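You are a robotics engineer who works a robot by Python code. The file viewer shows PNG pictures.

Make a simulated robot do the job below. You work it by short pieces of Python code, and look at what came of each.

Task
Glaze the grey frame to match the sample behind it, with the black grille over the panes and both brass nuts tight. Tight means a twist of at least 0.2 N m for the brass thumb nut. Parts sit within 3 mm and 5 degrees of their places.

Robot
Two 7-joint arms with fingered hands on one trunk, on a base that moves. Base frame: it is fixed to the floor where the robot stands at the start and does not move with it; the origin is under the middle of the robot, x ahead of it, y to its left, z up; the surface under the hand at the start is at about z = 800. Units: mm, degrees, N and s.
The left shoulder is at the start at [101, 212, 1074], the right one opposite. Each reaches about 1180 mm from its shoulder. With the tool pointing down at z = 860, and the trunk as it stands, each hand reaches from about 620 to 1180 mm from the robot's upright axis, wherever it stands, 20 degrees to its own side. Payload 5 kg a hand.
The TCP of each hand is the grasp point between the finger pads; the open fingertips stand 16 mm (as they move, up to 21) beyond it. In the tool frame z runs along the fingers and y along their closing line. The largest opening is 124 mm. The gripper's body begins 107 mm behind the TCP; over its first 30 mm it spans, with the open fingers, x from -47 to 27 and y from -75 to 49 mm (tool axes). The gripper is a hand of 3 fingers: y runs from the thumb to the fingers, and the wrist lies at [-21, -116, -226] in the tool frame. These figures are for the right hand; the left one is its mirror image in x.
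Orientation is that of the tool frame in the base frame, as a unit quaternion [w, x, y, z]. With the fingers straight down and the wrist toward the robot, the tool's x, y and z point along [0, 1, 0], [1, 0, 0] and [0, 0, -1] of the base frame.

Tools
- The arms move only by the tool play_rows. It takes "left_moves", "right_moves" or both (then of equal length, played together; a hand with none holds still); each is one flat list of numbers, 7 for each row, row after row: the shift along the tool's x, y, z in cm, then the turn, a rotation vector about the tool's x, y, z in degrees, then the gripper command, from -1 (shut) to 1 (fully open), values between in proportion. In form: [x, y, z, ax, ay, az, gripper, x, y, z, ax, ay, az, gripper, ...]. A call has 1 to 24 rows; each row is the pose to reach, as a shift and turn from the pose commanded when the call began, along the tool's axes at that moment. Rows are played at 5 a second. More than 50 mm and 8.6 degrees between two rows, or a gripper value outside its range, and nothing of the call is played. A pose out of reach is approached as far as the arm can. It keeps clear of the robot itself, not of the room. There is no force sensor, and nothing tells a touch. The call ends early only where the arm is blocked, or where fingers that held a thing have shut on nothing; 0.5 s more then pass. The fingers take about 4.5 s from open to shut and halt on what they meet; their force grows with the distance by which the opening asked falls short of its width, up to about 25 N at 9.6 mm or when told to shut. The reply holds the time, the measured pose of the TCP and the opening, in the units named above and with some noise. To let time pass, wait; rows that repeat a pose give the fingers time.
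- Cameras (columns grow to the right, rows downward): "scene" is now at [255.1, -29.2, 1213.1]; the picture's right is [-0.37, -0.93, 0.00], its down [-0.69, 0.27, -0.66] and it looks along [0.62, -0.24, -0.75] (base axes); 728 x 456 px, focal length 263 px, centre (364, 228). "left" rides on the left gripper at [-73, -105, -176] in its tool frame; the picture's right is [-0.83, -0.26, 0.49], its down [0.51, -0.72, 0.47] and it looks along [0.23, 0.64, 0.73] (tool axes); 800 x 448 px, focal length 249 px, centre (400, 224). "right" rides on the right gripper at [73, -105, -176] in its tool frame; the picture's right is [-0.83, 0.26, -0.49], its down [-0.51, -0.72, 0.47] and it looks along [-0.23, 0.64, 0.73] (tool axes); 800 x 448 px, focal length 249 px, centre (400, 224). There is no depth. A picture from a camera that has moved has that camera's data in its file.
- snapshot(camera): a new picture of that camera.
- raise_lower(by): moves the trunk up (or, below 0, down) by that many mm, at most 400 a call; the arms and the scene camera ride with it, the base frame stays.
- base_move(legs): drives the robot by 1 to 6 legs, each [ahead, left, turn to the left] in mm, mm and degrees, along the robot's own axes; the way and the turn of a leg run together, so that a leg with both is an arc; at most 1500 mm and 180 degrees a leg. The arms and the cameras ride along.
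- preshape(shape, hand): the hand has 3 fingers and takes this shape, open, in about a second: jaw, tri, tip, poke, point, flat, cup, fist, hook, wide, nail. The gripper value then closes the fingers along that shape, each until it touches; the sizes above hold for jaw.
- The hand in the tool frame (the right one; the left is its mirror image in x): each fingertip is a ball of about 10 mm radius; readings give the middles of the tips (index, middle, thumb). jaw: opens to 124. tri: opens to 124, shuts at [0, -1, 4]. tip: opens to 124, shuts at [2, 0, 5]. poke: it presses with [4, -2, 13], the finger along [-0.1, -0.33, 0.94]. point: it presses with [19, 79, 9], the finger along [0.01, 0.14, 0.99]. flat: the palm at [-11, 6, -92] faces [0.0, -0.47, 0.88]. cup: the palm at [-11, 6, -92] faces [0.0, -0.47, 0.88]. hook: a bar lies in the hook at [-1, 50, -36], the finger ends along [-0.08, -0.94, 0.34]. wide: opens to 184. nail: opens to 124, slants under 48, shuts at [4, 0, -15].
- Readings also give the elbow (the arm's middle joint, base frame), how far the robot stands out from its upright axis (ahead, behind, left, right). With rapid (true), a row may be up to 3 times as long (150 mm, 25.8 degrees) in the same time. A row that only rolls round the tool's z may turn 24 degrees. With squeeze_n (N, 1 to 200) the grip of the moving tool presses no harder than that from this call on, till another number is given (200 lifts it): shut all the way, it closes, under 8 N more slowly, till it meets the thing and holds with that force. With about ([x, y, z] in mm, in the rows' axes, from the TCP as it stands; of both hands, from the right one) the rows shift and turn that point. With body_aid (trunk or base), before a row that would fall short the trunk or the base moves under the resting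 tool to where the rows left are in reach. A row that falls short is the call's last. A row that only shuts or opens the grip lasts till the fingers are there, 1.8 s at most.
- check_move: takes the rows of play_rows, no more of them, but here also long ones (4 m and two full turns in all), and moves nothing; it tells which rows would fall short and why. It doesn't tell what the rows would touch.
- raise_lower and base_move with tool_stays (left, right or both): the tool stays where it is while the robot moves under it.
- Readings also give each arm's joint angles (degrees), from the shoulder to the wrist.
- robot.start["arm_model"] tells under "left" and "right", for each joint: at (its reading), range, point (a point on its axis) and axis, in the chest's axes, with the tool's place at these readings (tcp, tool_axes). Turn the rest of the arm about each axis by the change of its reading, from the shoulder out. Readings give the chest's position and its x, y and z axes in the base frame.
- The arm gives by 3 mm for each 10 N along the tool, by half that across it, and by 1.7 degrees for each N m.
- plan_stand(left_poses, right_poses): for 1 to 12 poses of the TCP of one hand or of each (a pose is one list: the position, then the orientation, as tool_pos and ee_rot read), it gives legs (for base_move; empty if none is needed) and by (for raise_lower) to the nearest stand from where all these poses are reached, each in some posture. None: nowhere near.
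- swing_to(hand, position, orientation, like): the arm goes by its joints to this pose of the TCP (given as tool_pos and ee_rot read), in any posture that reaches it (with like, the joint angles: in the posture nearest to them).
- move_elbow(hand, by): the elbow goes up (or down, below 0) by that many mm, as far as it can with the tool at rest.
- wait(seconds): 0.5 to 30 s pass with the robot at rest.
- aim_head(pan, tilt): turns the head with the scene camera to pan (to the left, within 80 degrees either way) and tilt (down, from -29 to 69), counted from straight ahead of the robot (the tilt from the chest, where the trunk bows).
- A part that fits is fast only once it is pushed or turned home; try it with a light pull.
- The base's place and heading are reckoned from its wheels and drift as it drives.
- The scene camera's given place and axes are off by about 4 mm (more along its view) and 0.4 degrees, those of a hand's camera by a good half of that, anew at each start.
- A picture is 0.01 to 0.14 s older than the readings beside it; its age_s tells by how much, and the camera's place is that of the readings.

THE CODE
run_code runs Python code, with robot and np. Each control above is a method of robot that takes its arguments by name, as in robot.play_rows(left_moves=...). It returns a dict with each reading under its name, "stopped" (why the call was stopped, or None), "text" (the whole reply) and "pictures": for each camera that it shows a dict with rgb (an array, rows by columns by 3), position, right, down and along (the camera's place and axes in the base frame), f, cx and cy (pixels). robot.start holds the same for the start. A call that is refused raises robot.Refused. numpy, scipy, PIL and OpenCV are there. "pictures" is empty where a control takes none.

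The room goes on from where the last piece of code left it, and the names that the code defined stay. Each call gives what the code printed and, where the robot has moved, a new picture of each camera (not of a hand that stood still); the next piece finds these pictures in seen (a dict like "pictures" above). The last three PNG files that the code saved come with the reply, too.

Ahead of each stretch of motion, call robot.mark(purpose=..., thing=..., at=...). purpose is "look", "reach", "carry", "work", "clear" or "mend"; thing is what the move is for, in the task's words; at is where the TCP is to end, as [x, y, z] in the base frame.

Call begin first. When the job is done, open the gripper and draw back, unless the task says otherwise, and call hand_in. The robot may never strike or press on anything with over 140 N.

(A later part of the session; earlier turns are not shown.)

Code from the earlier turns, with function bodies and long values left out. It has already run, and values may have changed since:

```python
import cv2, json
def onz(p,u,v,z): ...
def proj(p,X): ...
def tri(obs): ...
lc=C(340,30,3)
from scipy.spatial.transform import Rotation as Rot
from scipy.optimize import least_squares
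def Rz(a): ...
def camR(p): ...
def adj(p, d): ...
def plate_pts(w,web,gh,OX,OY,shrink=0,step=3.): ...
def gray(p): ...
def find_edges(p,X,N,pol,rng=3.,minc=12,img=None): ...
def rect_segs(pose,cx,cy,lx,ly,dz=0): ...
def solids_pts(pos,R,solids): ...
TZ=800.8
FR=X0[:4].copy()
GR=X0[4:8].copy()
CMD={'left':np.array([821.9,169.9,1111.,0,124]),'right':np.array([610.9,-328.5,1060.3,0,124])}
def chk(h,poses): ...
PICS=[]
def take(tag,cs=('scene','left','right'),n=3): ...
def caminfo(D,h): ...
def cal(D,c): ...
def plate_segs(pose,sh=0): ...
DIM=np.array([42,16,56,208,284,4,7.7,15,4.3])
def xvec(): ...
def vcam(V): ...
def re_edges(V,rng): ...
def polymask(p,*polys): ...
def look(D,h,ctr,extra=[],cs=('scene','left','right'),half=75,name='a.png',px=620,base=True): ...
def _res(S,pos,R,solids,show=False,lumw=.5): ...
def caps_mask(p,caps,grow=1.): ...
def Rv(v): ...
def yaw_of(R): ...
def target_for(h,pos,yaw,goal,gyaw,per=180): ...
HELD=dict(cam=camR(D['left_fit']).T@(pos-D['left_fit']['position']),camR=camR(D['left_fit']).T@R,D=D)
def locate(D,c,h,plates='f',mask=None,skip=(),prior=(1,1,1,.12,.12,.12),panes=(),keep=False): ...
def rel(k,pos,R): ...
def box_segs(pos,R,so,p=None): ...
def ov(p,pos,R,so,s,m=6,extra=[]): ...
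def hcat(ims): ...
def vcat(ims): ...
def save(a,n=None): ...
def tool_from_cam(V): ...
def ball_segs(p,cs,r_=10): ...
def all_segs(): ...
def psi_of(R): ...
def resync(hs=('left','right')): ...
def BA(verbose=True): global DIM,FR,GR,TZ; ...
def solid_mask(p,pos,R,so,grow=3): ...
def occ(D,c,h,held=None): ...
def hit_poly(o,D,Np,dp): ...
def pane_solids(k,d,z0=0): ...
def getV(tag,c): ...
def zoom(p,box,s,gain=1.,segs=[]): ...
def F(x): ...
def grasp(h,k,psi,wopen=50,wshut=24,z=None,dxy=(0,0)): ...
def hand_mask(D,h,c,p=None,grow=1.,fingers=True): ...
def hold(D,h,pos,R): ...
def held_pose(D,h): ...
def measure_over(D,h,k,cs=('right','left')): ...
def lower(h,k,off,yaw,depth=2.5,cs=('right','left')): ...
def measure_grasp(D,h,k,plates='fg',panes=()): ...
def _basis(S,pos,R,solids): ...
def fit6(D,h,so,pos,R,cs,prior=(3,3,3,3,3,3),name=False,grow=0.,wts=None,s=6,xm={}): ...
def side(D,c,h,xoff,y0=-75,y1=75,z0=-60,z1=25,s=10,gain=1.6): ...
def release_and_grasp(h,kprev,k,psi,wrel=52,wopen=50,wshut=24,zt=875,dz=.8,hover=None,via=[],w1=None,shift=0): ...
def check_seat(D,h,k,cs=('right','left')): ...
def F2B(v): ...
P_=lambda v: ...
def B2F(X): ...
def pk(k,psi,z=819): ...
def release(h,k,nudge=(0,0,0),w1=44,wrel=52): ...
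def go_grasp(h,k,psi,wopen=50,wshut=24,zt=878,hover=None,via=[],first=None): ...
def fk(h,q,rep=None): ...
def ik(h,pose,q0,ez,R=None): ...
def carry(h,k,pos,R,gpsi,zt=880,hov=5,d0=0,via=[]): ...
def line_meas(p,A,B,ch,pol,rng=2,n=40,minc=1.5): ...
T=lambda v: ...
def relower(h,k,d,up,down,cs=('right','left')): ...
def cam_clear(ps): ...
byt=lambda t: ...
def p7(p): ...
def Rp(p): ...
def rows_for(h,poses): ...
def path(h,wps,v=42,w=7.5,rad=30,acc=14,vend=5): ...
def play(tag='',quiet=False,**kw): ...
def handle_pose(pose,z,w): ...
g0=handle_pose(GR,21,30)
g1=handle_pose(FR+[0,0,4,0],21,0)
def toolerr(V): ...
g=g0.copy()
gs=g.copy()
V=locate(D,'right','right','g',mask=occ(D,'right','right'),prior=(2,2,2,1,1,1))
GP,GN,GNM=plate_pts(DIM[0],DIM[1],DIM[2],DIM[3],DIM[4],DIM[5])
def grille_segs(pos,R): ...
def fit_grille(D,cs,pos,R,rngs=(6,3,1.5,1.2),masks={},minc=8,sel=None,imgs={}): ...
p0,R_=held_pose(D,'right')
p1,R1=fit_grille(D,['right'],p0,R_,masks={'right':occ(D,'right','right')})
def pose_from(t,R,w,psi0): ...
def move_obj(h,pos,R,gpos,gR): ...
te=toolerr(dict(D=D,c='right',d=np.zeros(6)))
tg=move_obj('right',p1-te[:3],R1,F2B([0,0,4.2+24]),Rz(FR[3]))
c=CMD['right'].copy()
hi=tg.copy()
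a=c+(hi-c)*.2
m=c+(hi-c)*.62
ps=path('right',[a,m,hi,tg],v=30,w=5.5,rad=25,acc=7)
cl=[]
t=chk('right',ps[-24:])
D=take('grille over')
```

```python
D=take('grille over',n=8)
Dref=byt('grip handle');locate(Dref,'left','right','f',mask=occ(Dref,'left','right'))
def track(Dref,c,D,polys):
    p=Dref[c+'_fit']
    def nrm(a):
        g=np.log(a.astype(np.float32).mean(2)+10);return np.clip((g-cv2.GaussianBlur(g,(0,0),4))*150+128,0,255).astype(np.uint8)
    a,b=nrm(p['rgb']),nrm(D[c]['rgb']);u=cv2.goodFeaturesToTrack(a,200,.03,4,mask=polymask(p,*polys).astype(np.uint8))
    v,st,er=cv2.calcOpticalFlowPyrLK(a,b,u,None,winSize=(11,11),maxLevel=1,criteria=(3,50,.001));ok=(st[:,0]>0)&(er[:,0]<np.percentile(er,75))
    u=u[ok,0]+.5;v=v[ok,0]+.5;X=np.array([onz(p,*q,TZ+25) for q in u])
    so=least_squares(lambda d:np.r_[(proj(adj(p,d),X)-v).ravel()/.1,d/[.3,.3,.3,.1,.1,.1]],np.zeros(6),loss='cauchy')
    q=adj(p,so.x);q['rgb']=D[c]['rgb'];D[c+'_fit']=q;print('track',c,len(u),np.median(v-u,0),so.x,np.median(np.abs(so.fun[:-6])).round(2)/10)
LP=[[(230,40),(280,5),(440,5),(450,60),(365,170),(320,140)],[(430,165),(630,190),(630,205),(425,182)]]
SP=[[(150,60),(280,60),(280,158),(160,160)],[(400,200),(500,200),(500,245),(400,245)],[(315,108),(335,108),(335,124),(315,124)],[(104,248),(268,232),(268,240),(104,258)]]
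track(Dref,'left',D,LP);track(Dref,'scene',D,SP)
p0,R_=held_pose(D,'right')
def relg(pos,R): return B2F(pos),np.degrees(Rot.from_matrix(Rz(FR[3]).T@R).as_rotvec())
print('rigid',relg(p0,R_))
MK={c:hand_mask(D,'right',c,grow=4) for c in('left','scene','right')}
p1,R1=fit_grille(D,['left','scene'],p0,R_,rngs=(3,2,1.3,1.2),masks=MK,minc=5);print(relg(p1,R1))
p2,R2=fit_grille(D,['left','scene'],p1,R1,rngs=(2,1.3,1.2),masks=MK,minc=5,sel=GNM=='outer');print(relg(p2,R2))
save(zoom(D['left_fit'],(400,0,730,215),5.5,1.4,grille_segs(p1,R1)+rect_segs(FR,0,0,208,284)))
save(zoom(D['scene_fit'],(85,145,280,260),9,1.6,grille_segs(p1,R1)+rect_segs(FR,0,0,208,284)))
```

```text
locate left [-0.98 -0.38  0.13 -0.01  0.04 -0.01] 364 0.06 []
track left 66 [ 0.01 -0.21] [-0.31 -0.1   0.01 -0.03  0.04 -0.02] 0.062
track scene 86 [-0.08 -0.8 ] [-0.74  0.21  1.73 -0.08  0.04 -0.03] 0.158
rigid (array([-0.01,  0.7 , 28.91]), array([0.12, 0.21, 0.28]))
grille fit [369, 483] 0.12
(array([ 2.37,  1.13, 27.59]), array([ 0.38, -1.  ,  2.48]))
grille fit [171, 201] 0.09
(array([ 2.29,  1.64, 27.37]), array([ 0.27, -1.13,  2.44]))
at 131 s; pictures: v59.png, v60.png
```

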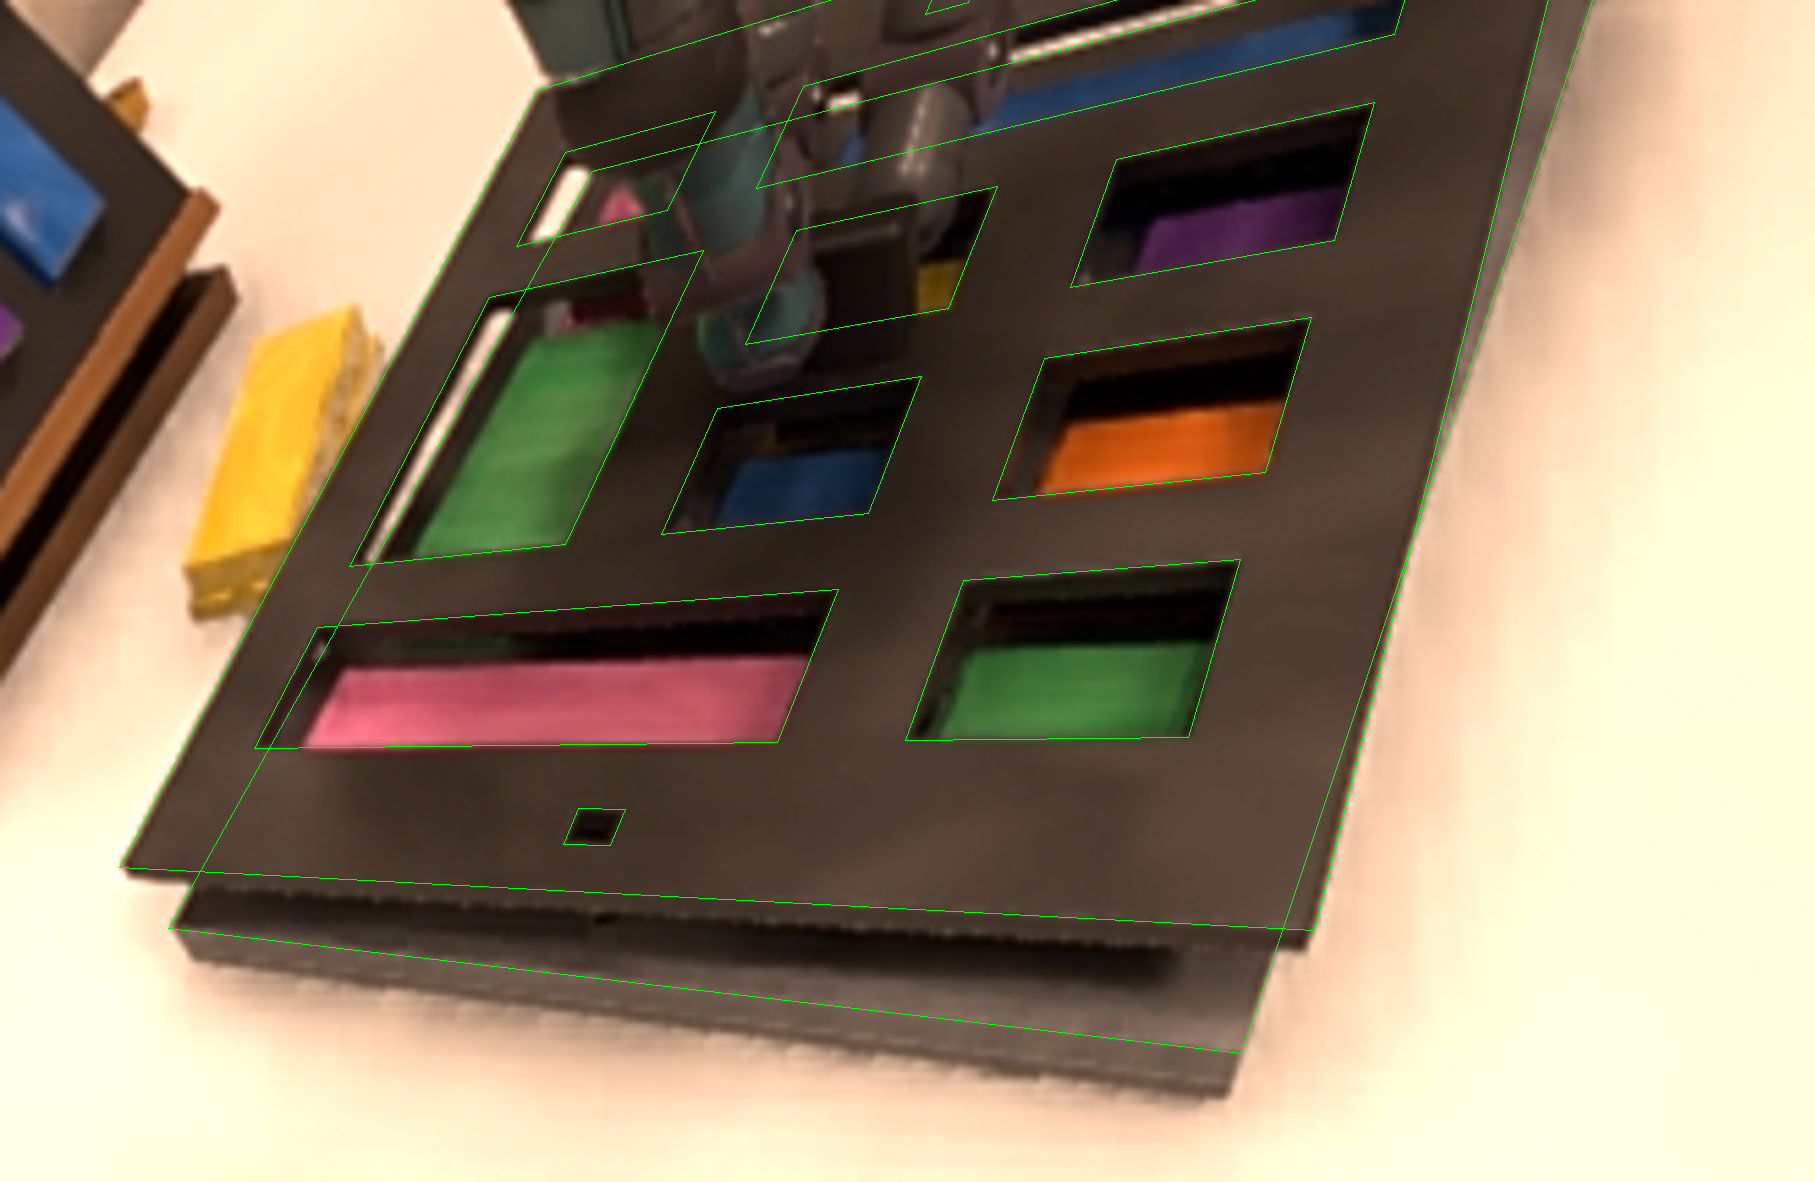

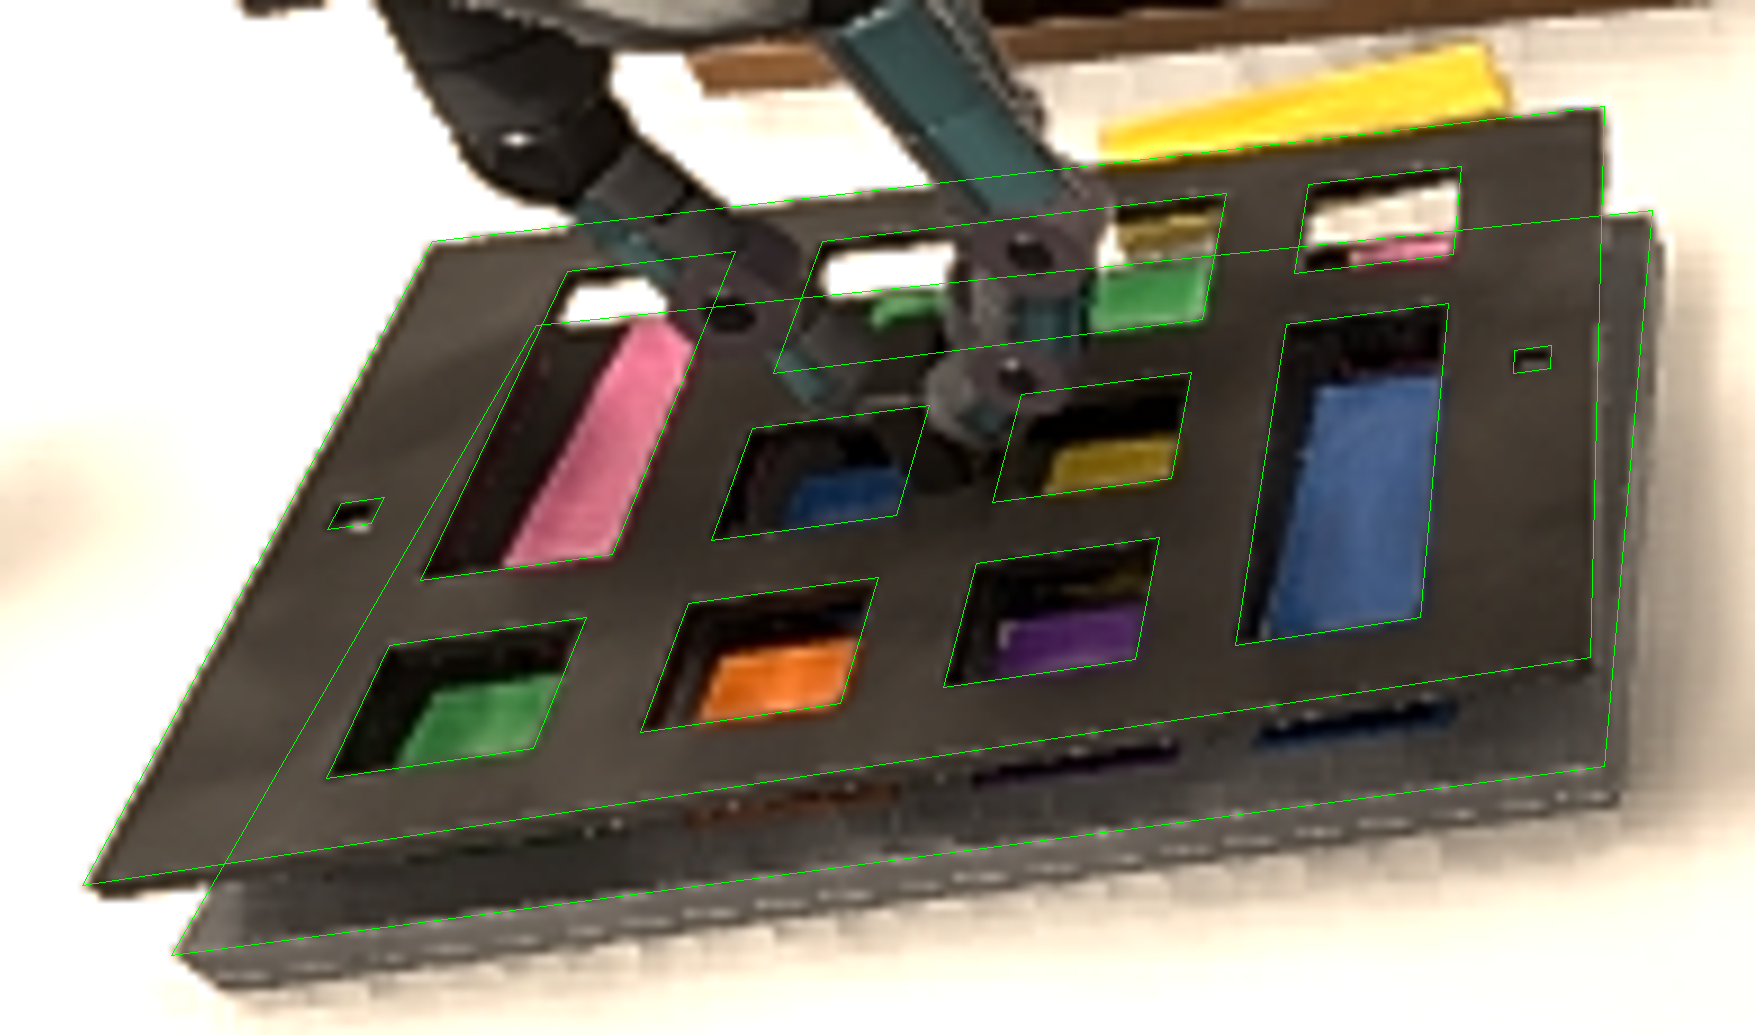

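```python
def gmeas(tag,pos,R,sel=None):
    D=take(tag,n=6);track(Dref,'left',D,LP);track(Dref,'scene',D,SP)
    MK={c:hand_mask(D,'right',c,grow=4) for c in('left','scene','right')}
    p1,R1=fit_grille(D,['left','scene'],pos,R,rngs=(5,3,2,1.3,1.2),masks=MK,minc=5,sel=GNM=='outer');print(relg(p1,R1))
    print('holes',B2F(p1+R1@[0,126.7,-4.2])-[0,126.7,0],B2F(p1+R1@[0,-126.7,-4.2])+[0,126.7,0])
    save(hcat([zoom(D['left_fit'],(410,0,720,215),3.4,1.4,grille_segs(p1,R1)),zoom(D['scene_fit'],(85,145,280,260),4.3,1.6,grille_segs(p1,R1))]))
    return D,p1,R1
tg=move_obj('right',(p1+p2)/2,R2,F2B([-.2,.1,4.2+20.5]),Rz(FR[3]));print(tg)
c=CMD['right'].copy();ps=[c+(tg-c)*t for t in(.15,.45,.8,1)];t=chk('right',ps);print(t);assert 'every row' in t
play('grille square',right=ps)
D,p1,R1=gmeas('grille square',F2B([-.2,.1,24.7]),Rz(FR[3]))
```

```text
[ 776.03  148.66  867.81 -103.42    0.     -2.93   -0.26]
every row is in reach
right fingertips at the last pose, as now bent (base frame): [[782.0, 135.0, 865.0], [758.0, 139.0, 865.0], [781.0, 164.0, 865.0]]
47 grille square right t 132.8 cmd [ 776.03  148.66  867.81 -103.42    0.     -2.93   -0.26] err [ 0.07 -0.66  0.49] [ 0.   -0.14  0.1 ] w 8.2 [[7.1, 12.4, 4.5], [-14.7, 13.2, 4.3], [0.3, -16.5, 3.8]] [142.1, -10.5, -113.9, 58.2, -72.8, 115.1, -15.6]
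track left 66 [ 0.05 -0.12] [-0.08 -0.15  0.11 -0.02  0.   -0.02] 0.044
track scene 87 [-0.59 -1.06] [-0.72  0.14  2.62 -0.15  0.05 -0.02] 0.195
grille fit [121, 208] 0.17
(array([-0.51, -6.69, 26.89]), array([0.94, 1.4 , 0.02]))
holes [-0.63 -6.64 24.78] [-0.59 -6.6  20.6 ]
at 133 s; pictures: scene, right, v61.png
```

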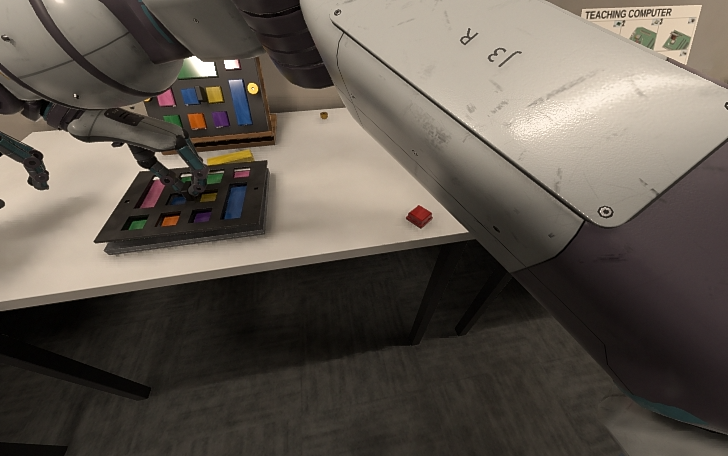

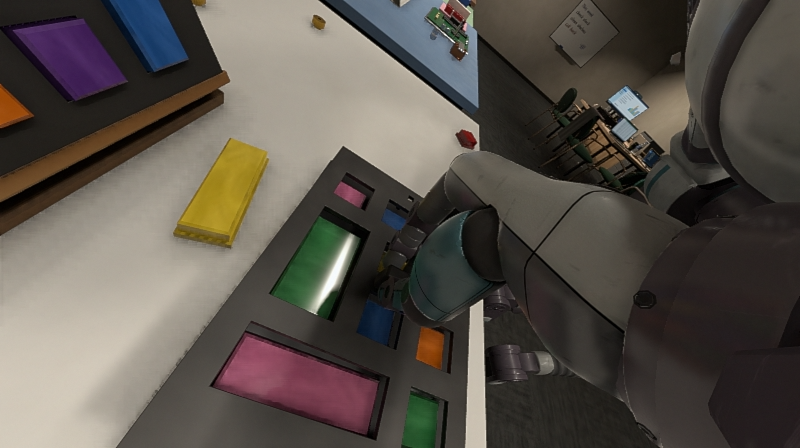

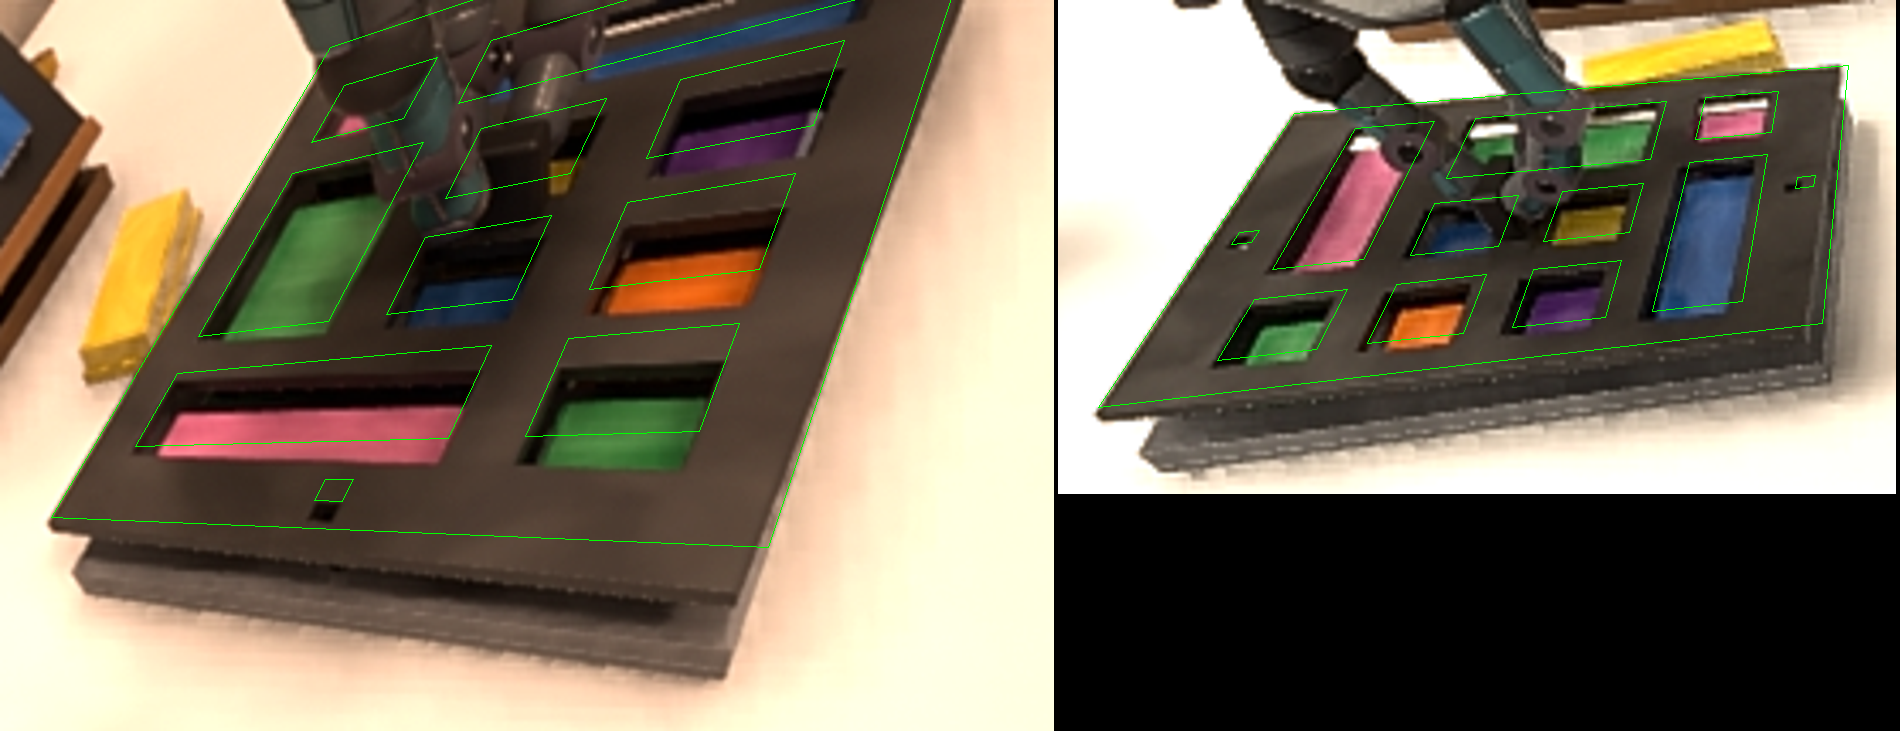

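```python
def gfit(D,pos,R,tries=True):
    MK={c:hand_mask(D,'right',c,grow=4) for c in('left','scene','right')}
    IM={c:np.log(D[c]['rgb'].astype(float).max(2)+15)*60 for c in MK}
    def score(p_,R_):
        s_=0
        for c in('left','scene'):
            p=D[c+'_fit'];X=GP@R_.T+p_;N=GN@R_.T;L=GP.copy();L[:,2]-=4.2*(((p['position']-X)*N).sum(1)>0)
            e,n,ok,cn=find_edges(p,L@R_.T+p_,N,1,.7,6,IM[c]);s_+=ok.sum()
        return s_
    import io,contextlib;best=[]
    for dv in([[0,a,b] for a in(-1.5,1.5) for b in(-2.2,0,2.2)] if tries else [])+[[0,0,0]]:
        with contextlib.redirect_stdout(io.StringIO()): q=fit_grille(D,['left','scene'],pos,R@Rv(dv),rngs=(4,2,1.3,1.2),masks=MK,minc=6,imgs=IM)
        best.append((score(*q),q))
    sc_,(p1,R1)=max(best,key=lambda t:t[0]);print('scores',[int(b[0]) for b in best],relg(p1,R1))
    p2,R2=fit_grille(D,['left','scene'],p1,R1,rngs=(1.3,1.2),masks=MK,minc=5);print(relg(p2,R2))
    print('holes',B2F(p2+R2@[0,126.7,-4.2])-[0,126.7,0],B2F(p2+R2@[0,-126.7,-4.2])+[0,126.7,0])
    save(hcat([zoom(D['left_fit'],(410,0,720,215),3.4,1.4,grille_segs(p2,R2)),zoom(D['scene_fit'],(85,145,280,260),4.3,1.6,grille_segs(p2,R2))]))
    return p2,R2
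p1,R1=gfit(D,F2B([-1,1,24.7]),Rz(FR[3]))
D2=take('grille square b');print([np.abs(gray(D2[c])/gray(D2[c]).mean()-gray(D[c])/gray(D[c]).mean()).max() for c in('left','right')])
for t in('grip handle','lift grille','grille over','grille square'):
    dd=byt(t);q=dict(dd);q.pop('right_fit',None);p=cal(dd,'right');pp,RR=p['position']+camR(p)@HELD['cam'],camR(p)@HELD['camR']
    a,b=fit_grille(q,['right'],pp,RR@Rv([0,-1.2,2.2] if t=='grille over' else [0,0,0]),masks={'right':hand_mask(dd,'right','right',grow=4)},rngs=(6,4,3,2,1.5,1.2))
    print(t,RR.T@(a-pp),np.degrees(Rot.from_matrix(RR.T@b).as_rotvec()))
```

```text
scores [869, 869, 869, 869, 869, 869, 869] (array([-1.41, -1.56, 24.92]), array([-0.17,  0.13, -1.37]))
grille fit [328, 461] 0.13
(array([-1.5 , -1.5 , 25.01]), array([-0.08,  0.01, -1.38]))
holes [ 1.55 -1.55 20.63] [-4.56 -1.47 20.99]
[np.float64(0.022800880351238728), np.float64(0.05578952464820697)]
grille fit [541] 0.17
grip handle [0.24 0.   0.51] [-0.31 -0.61 -0.32]
grille fit [489] 0.11
lift grille [-0.  0. -0.] [ 0. -0.  0.]
grille fit [300] 0.13
grille over [ 1.33 -1.4  -0.47] [ 0.36 -0.98  2.31]
grille fit [321] 0.15
grille square [0.34 0.27 0.09] [ 0.02 -1.    0.65]
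at 133 s; pictures: v62.png
```

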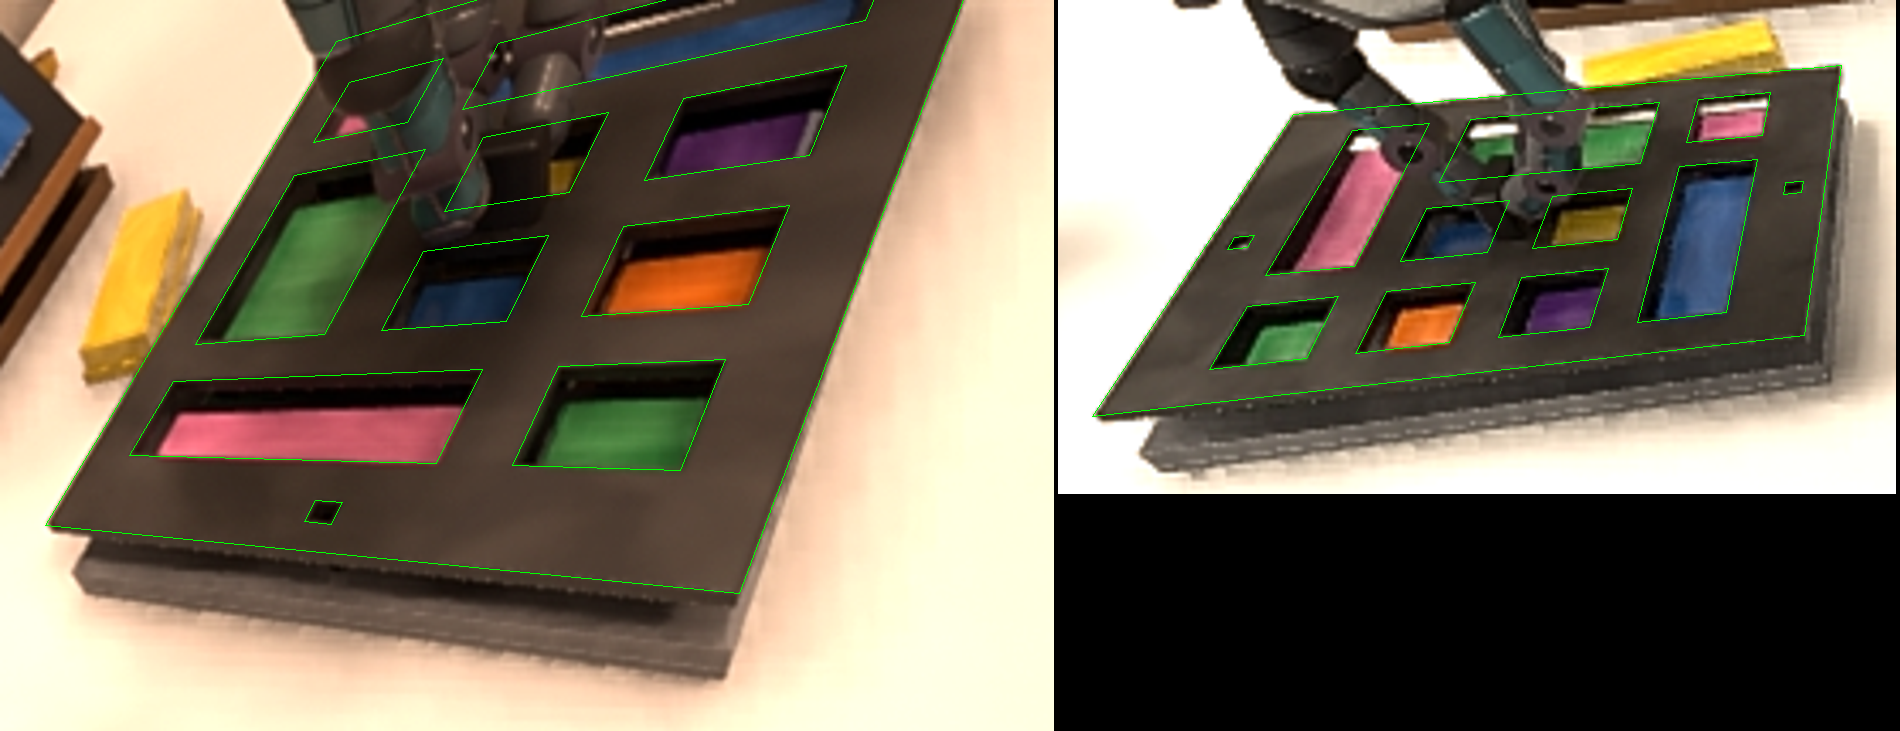

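```python
def gmeas(tag,pos,R):
    D=take(tag,n=6);track(Dref,'left',D,LP);track(Dref,'scene',D,SP);p1,R1=gfit(D,pos,R)
    p=cal(D,'right');pp,RR=p['position']+camR(p)@HELD['cam'],camR(p)@HELD['camR']
    a,b=fit_grille(D,['right'],pp,R1,masks={'right':hand_mask(D,'right','right',grow=4)},rngs=(4,3,2,1.5,1.2))
    print('in hand',RR.T@(a-pp),np.degrees(Rot.from_matrix(RR.T@b).as_rotvec()));return D,p1,R1
tg=move_obj('right',p1,R1,F2B([-.2,0,4.2+19]),Rz(FR[3]));print(tg)
c=CMD['right'].copy();ps=[c+(tg-c)*t for t in(.3,.75,1)]
play('grille square2',right=ps)
D,p1,R1=gmeas('grille square2',F2B([-.2,0,23.2]),Rz(FR[3]))
```

```text
[ 777.59  149.84  866.   -102.04    0.     -2.85   -0.25]
48 grille square2 right t 133.5 cmd [ 777.59  149.84  866.   -102.04    0.     -2.85   -0.25] err [-0.49  0.96  1.2 ] [-0.19 -0.18  0.1 ] w 8.2 [[7.1, 12.4, 4.5], [-14.7, 13.2, 4.3], [0.3, -16.5, 3.8]] [142.0, -10.8, -114.0, 58.1, -73.5, 114.8, -16.8]
track left 66 [-0.04 -0.26] [-0.31 -0.24  0.24 -0.04  0.03 -0.01] 0.063
track scene 87 [-0.56 -1.14] [-0.82 -0.05  2.7  -0.17  0.04 -0.01] 0.16599999999999998
scores [882, 882, 882, 882, 882, 882, 882] (array([-0.14,  0.69, 23.21]), array([-0.21,  0.13, -0.03]))
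grille fit [349, 475] 0.13
(array([-0.26,  0.72, 23.36]), array([-0.15,  0.  , -0.03]))
holes [-0.2   0.71 18.83] [-0.32  0.71 19.49]
grille fit [275] 0.1
in hand [0.08 1.03 0.76] [ 0.12 -1.6   0.6 ]
at 134 s; pictures: scene, v63.png
```

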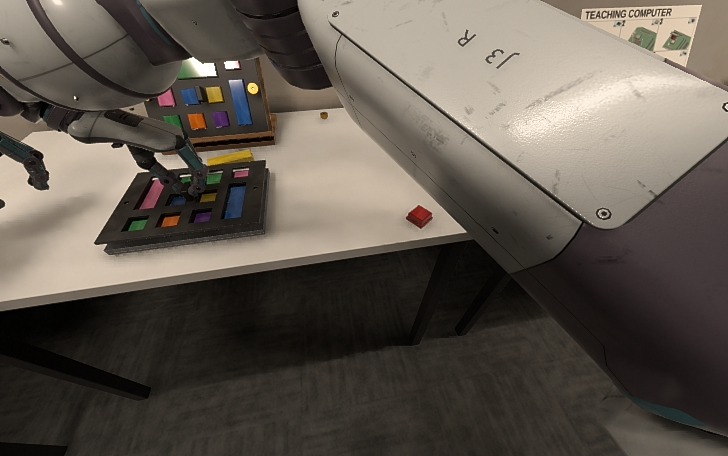

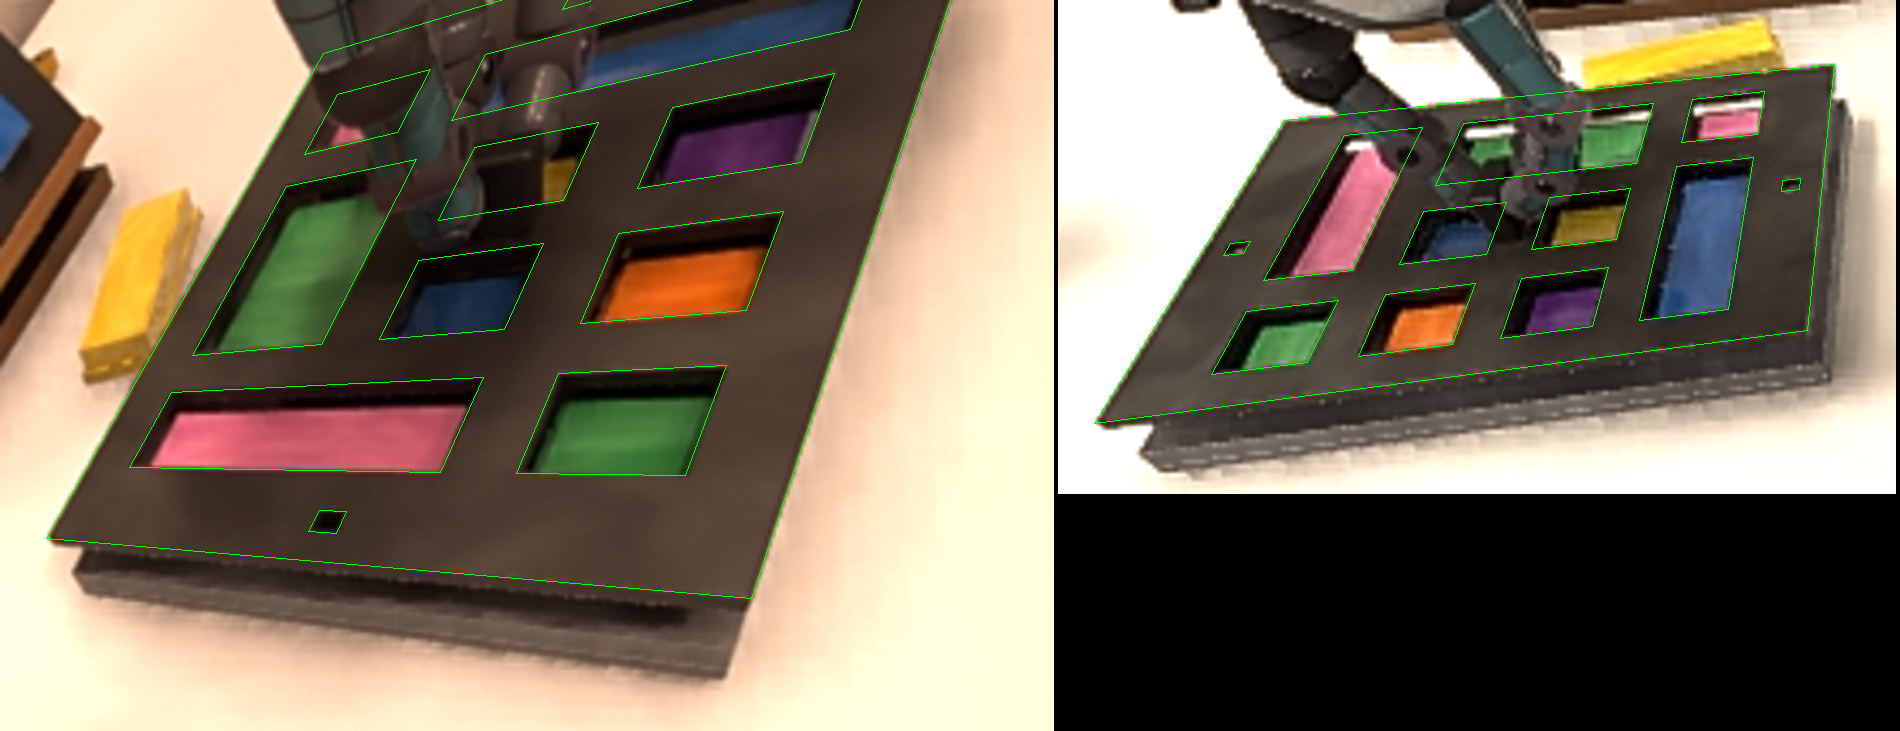

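```python
c=CMD['right'].copy();ps=[]
for dz in(.7,3,5.5,7.5,9.2):
    t=c.copy();t[:3]+=Rz(FR[3])@[0,-.5,-dz];ps.append(t)
play('grille down1',right=ps)
D,p1,R1=gmeas('grille down1',F2B([-.2,0,14.2]),Rz(FR[3]))
```

```text
49 grille down1 right t 135.0 cmd [ 777.5   149.35  856.8  -102.04    0.     -2.85   -0.25] err [0.9  0.55 0.4 ] [-0.19 -0.18 -0.01] w 7.7 [[7.1, 12.4, 4.5], [-14.7, 13.2, 4.3], [0.3, -16.5, 3.8]] [140.5, -10.6, -112.9, 58.0, -75.3, 115.2, -16.2]
track left 66 [-0.11 -0.34] [-0.26 -0.16  0.1  -0.05  0.05 -0.03] 0.08
track scene 87 [-0.24 -0.94] [-2.08 -0.01  0.52 -0.13  0.15 -0.03] 0.17099999999999999
scores [913, 921, 920, 917, 918, 854, 921] (array([-0.22,  1.83, 16.  ]), array([-0.5 ,  0.28, -0.01]))
grille fit [476, 616] 0.27
(array([-0.31,  2.08, 16.4 ]), array([-0.43,  0.45, -0.08]))
holes [-0.18  2.05 11.25] [-0.51  2.05 13.14]
grille fit [311] 0.09
in hand [ 0.68 -1.02 -0.2 ] [ 0.26 -1.63  0.84]
at 135 s; pictures: scene, right, v64.png
```

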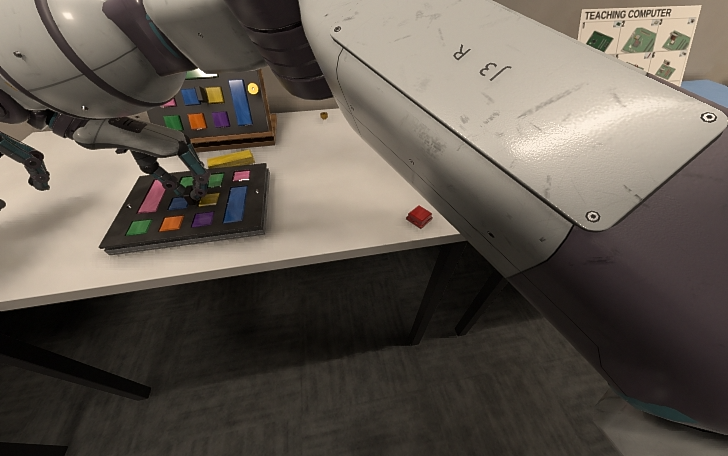

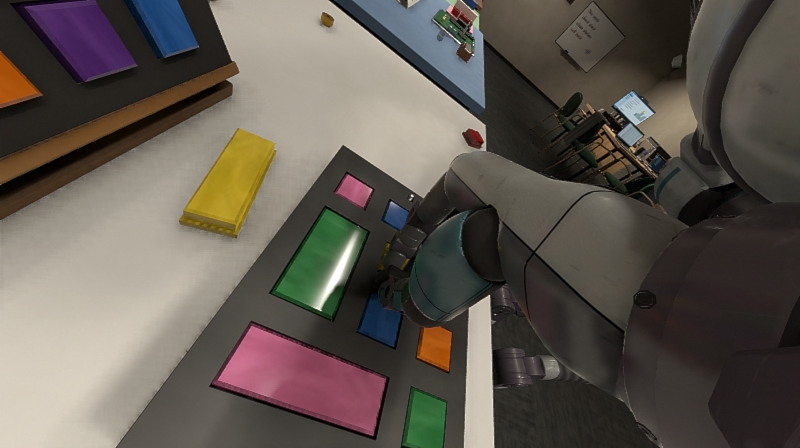

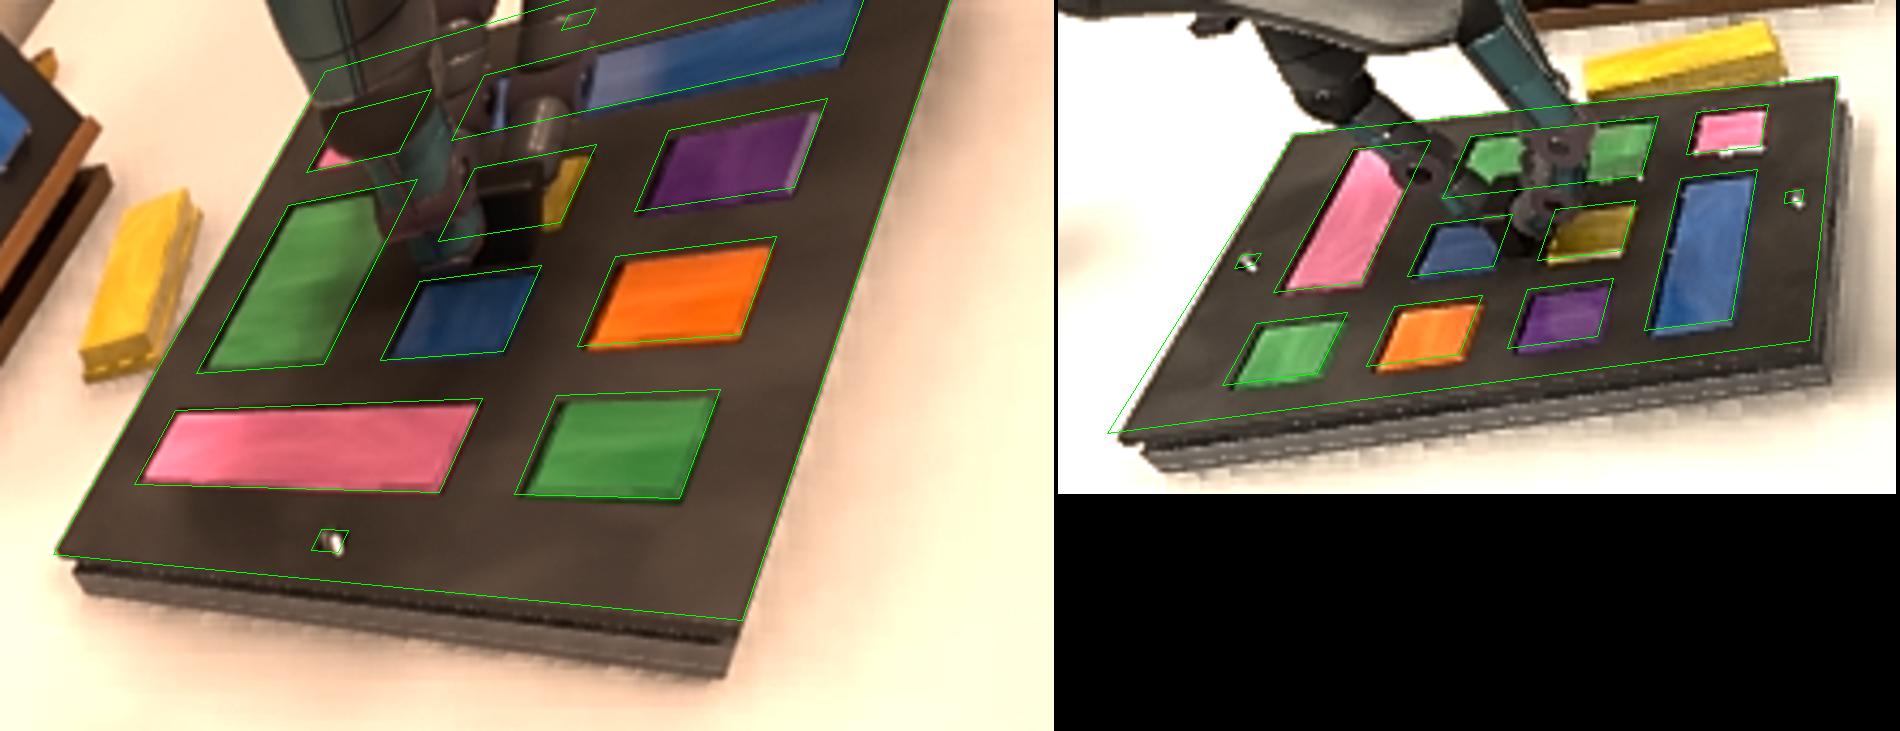

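```python
c=CMD['right'].copy();ps=[]
for dz in(2.5,5.5,8,9.8,10.8):
    t=c.copy();t[2]-=dz;ps.append(t)
play('grille down2',right=ps)
def gcheck(tag):
    D=take(tag,n=6);track(Dref,'left',D,LP);track(Dref,'scene',D,SP[:3]);MK={c:hand_mask(D,'right',c,grow=4) for c in('left','scene','right')}
    sg=grille_segs(F2B([0,0,4.1]),Rz(FR[3]))
    save(hcat([zoom(D['left_fit'],(410,0,720,215),3.4,1.4,sg[:4]+sg[-8:]),zoom(D['scene_fit'],(85,145,280,260),4.3,1.6,sg[:4]+sg[-8:])]));return D
D=gcheck('grille down2')
```

```text
50 grille down2 right t 136.4 cmd [ 777.5   149.35  846.   -102.04    0.     -2.85   -0.25] err [ 1.   -1.05  2.9 ] [-0.19 -0.18 -0.01] w 7.9 [[7.1, 12.4, 4.5], [-14.7, 13.2, 4.3], [0.3, -16.5, 3.8]] [139.9, -10.5, -113.1, 58.1, -75.6, 114.7, -16.1]
track left 66 [-0.08 -0.05] [-0.08 -0.11  0.11 -0.01  0.02  0.01] 0.044
track scene 77 [-0.27 -0.8 ] [-1.86  0.1   0.47 -0.11  0.15 -0.03] 0.156
at 136 s; pictures: scene, right, v65.png
```

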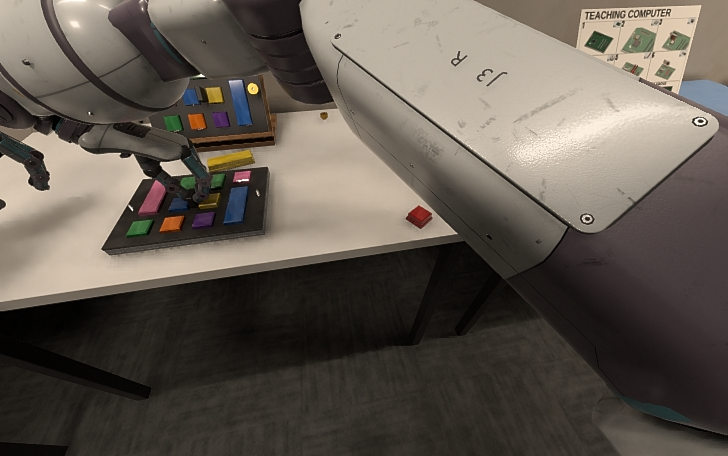

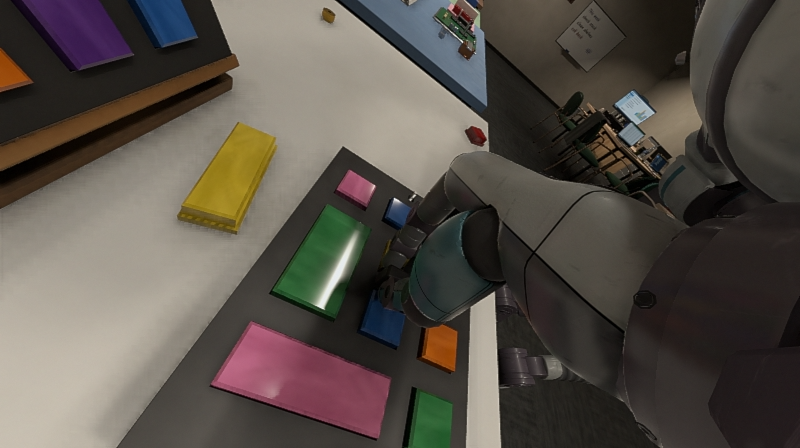

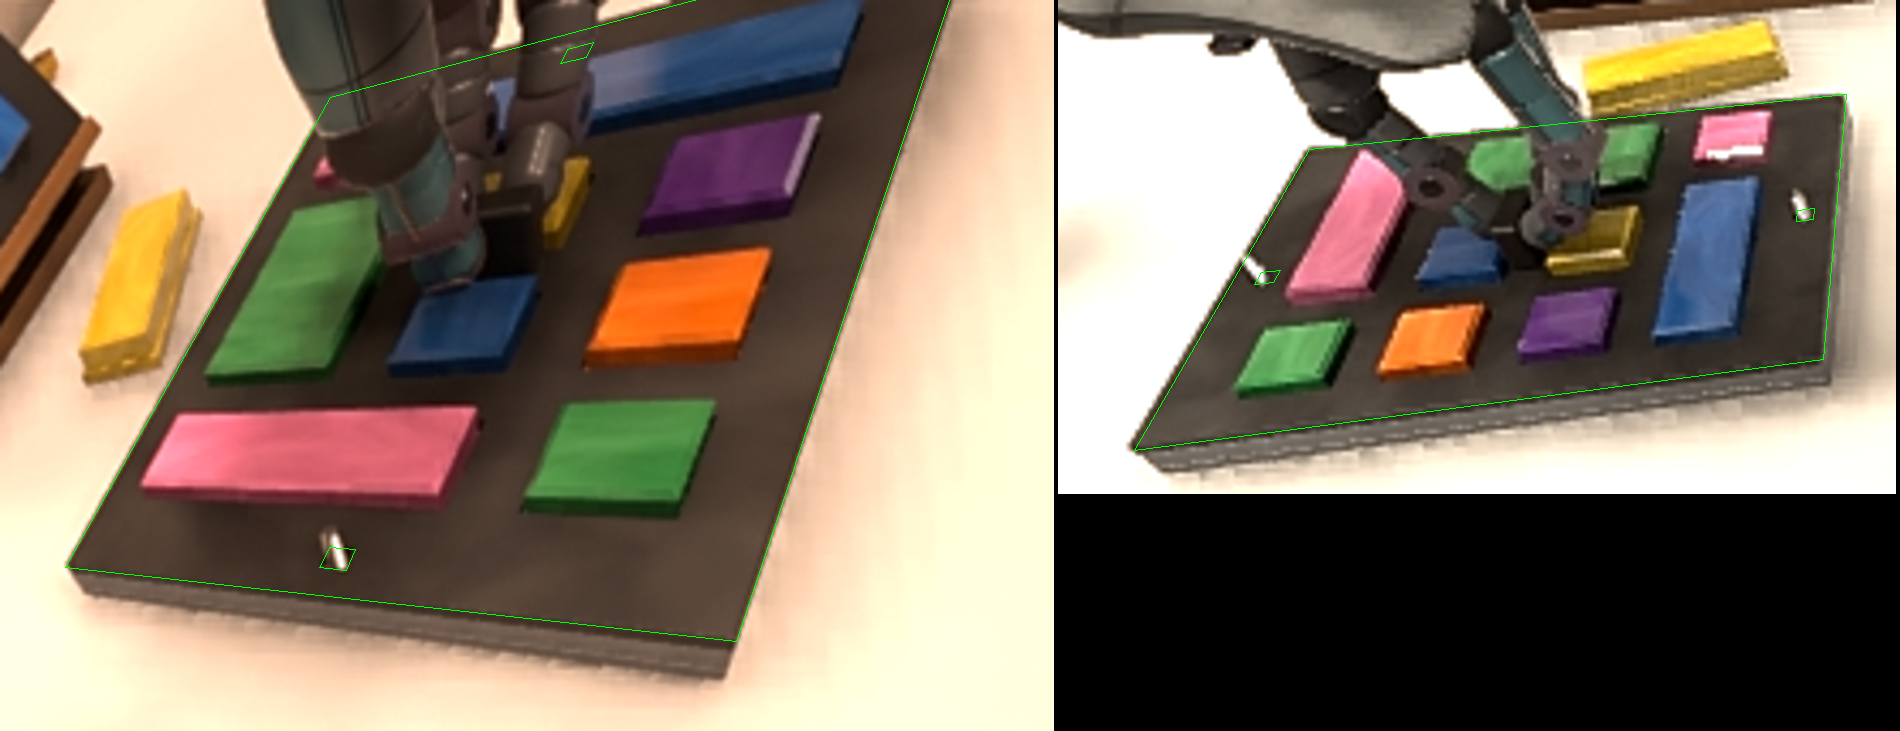

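```python
P_=lambda t:byt(t)['right_fit']
n1,e=tri([(P_('grasp blueL'),(445/3,200/3)),(P_('grasp green'),(274.5,300.3)),(P_('at handle'),(342,72)),(PICS[0]['left_fit'],lc(757,278))]);print(n1,np.array(e).ravel())
n2,e=tri([(P_('grasp blueL'),(715.5/3,982/3)),(P_('grasp greenW'),(470+731/8,280+1188/8)),(PICS[0]['left_fit'],lc(1283,209))]);print(n2,np.array(e).ravel())
NSO=[('c',10,0,3),('c',12,3,15),('c',3,15,15.02)]
def gp(p,g): q=dict(p);q['rgb']=np.clip(p['rgb']*g,0,255).astype(np.uint8);return q
a=[(P_('grasp blueL'),n1),(P_('grasp green'),n1),(P_('grasp greenW'),n2),(P_('at handle'),n2)]
save(vcat([hcat([ov(gp(p,1.3),np.r_[n[:2],TZ],np.eye(3),NSO,8,m=5) for p,n in a]),hcat([zoom(p,(*np.floor(proj(p,solids_pts(np.r_[n[:2],TZ],np.eye(3),NSO)).min(0)-5),*np.ceil(proj(p,solids_pts(np.r_[n[:2],TZ],np.eye(3),NSO)).max(0)+5)),8,1.3) for p,n in a])]))
SSO=[('c',3,0,18)]
save(vcat([hcat([ov(gp(P_(t),1.5),F2B([0,126.7,0]),np.eye(3),SSO,12,m=5) for t in('over pink','over blueL','over yellow','over green')]+[ov(gp(byt('grasp orange')['left_fit'],1.2),F2B([0,126.7,0]),np.eye(3),SSO,12,m=5)]),
 hcat([ov(gp(P_(t),1.5),F2B([0,-126.7,0]),np.eye(3),SSO,12,m=5) for t in('over pink','grasp blue','over yellow','over blue')]+[ov(gp(byt('grasp yellow')['left_fit'],1.2),F2B([0,-126.7,0]),np.eye(3),SSO,12,m=5)])]))
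```

```text
[1097.5  -219.38  814.42] [ 0.67  1.02  0.   -0.21 -0.38 -0.59  0.2  -0.08]
[ 958.29 -384.29  814.14] [ 0.08 -0.39  0.07 -0.36  0.41  0.15]
at 136 s; pictures: v66.png, v67.png
```

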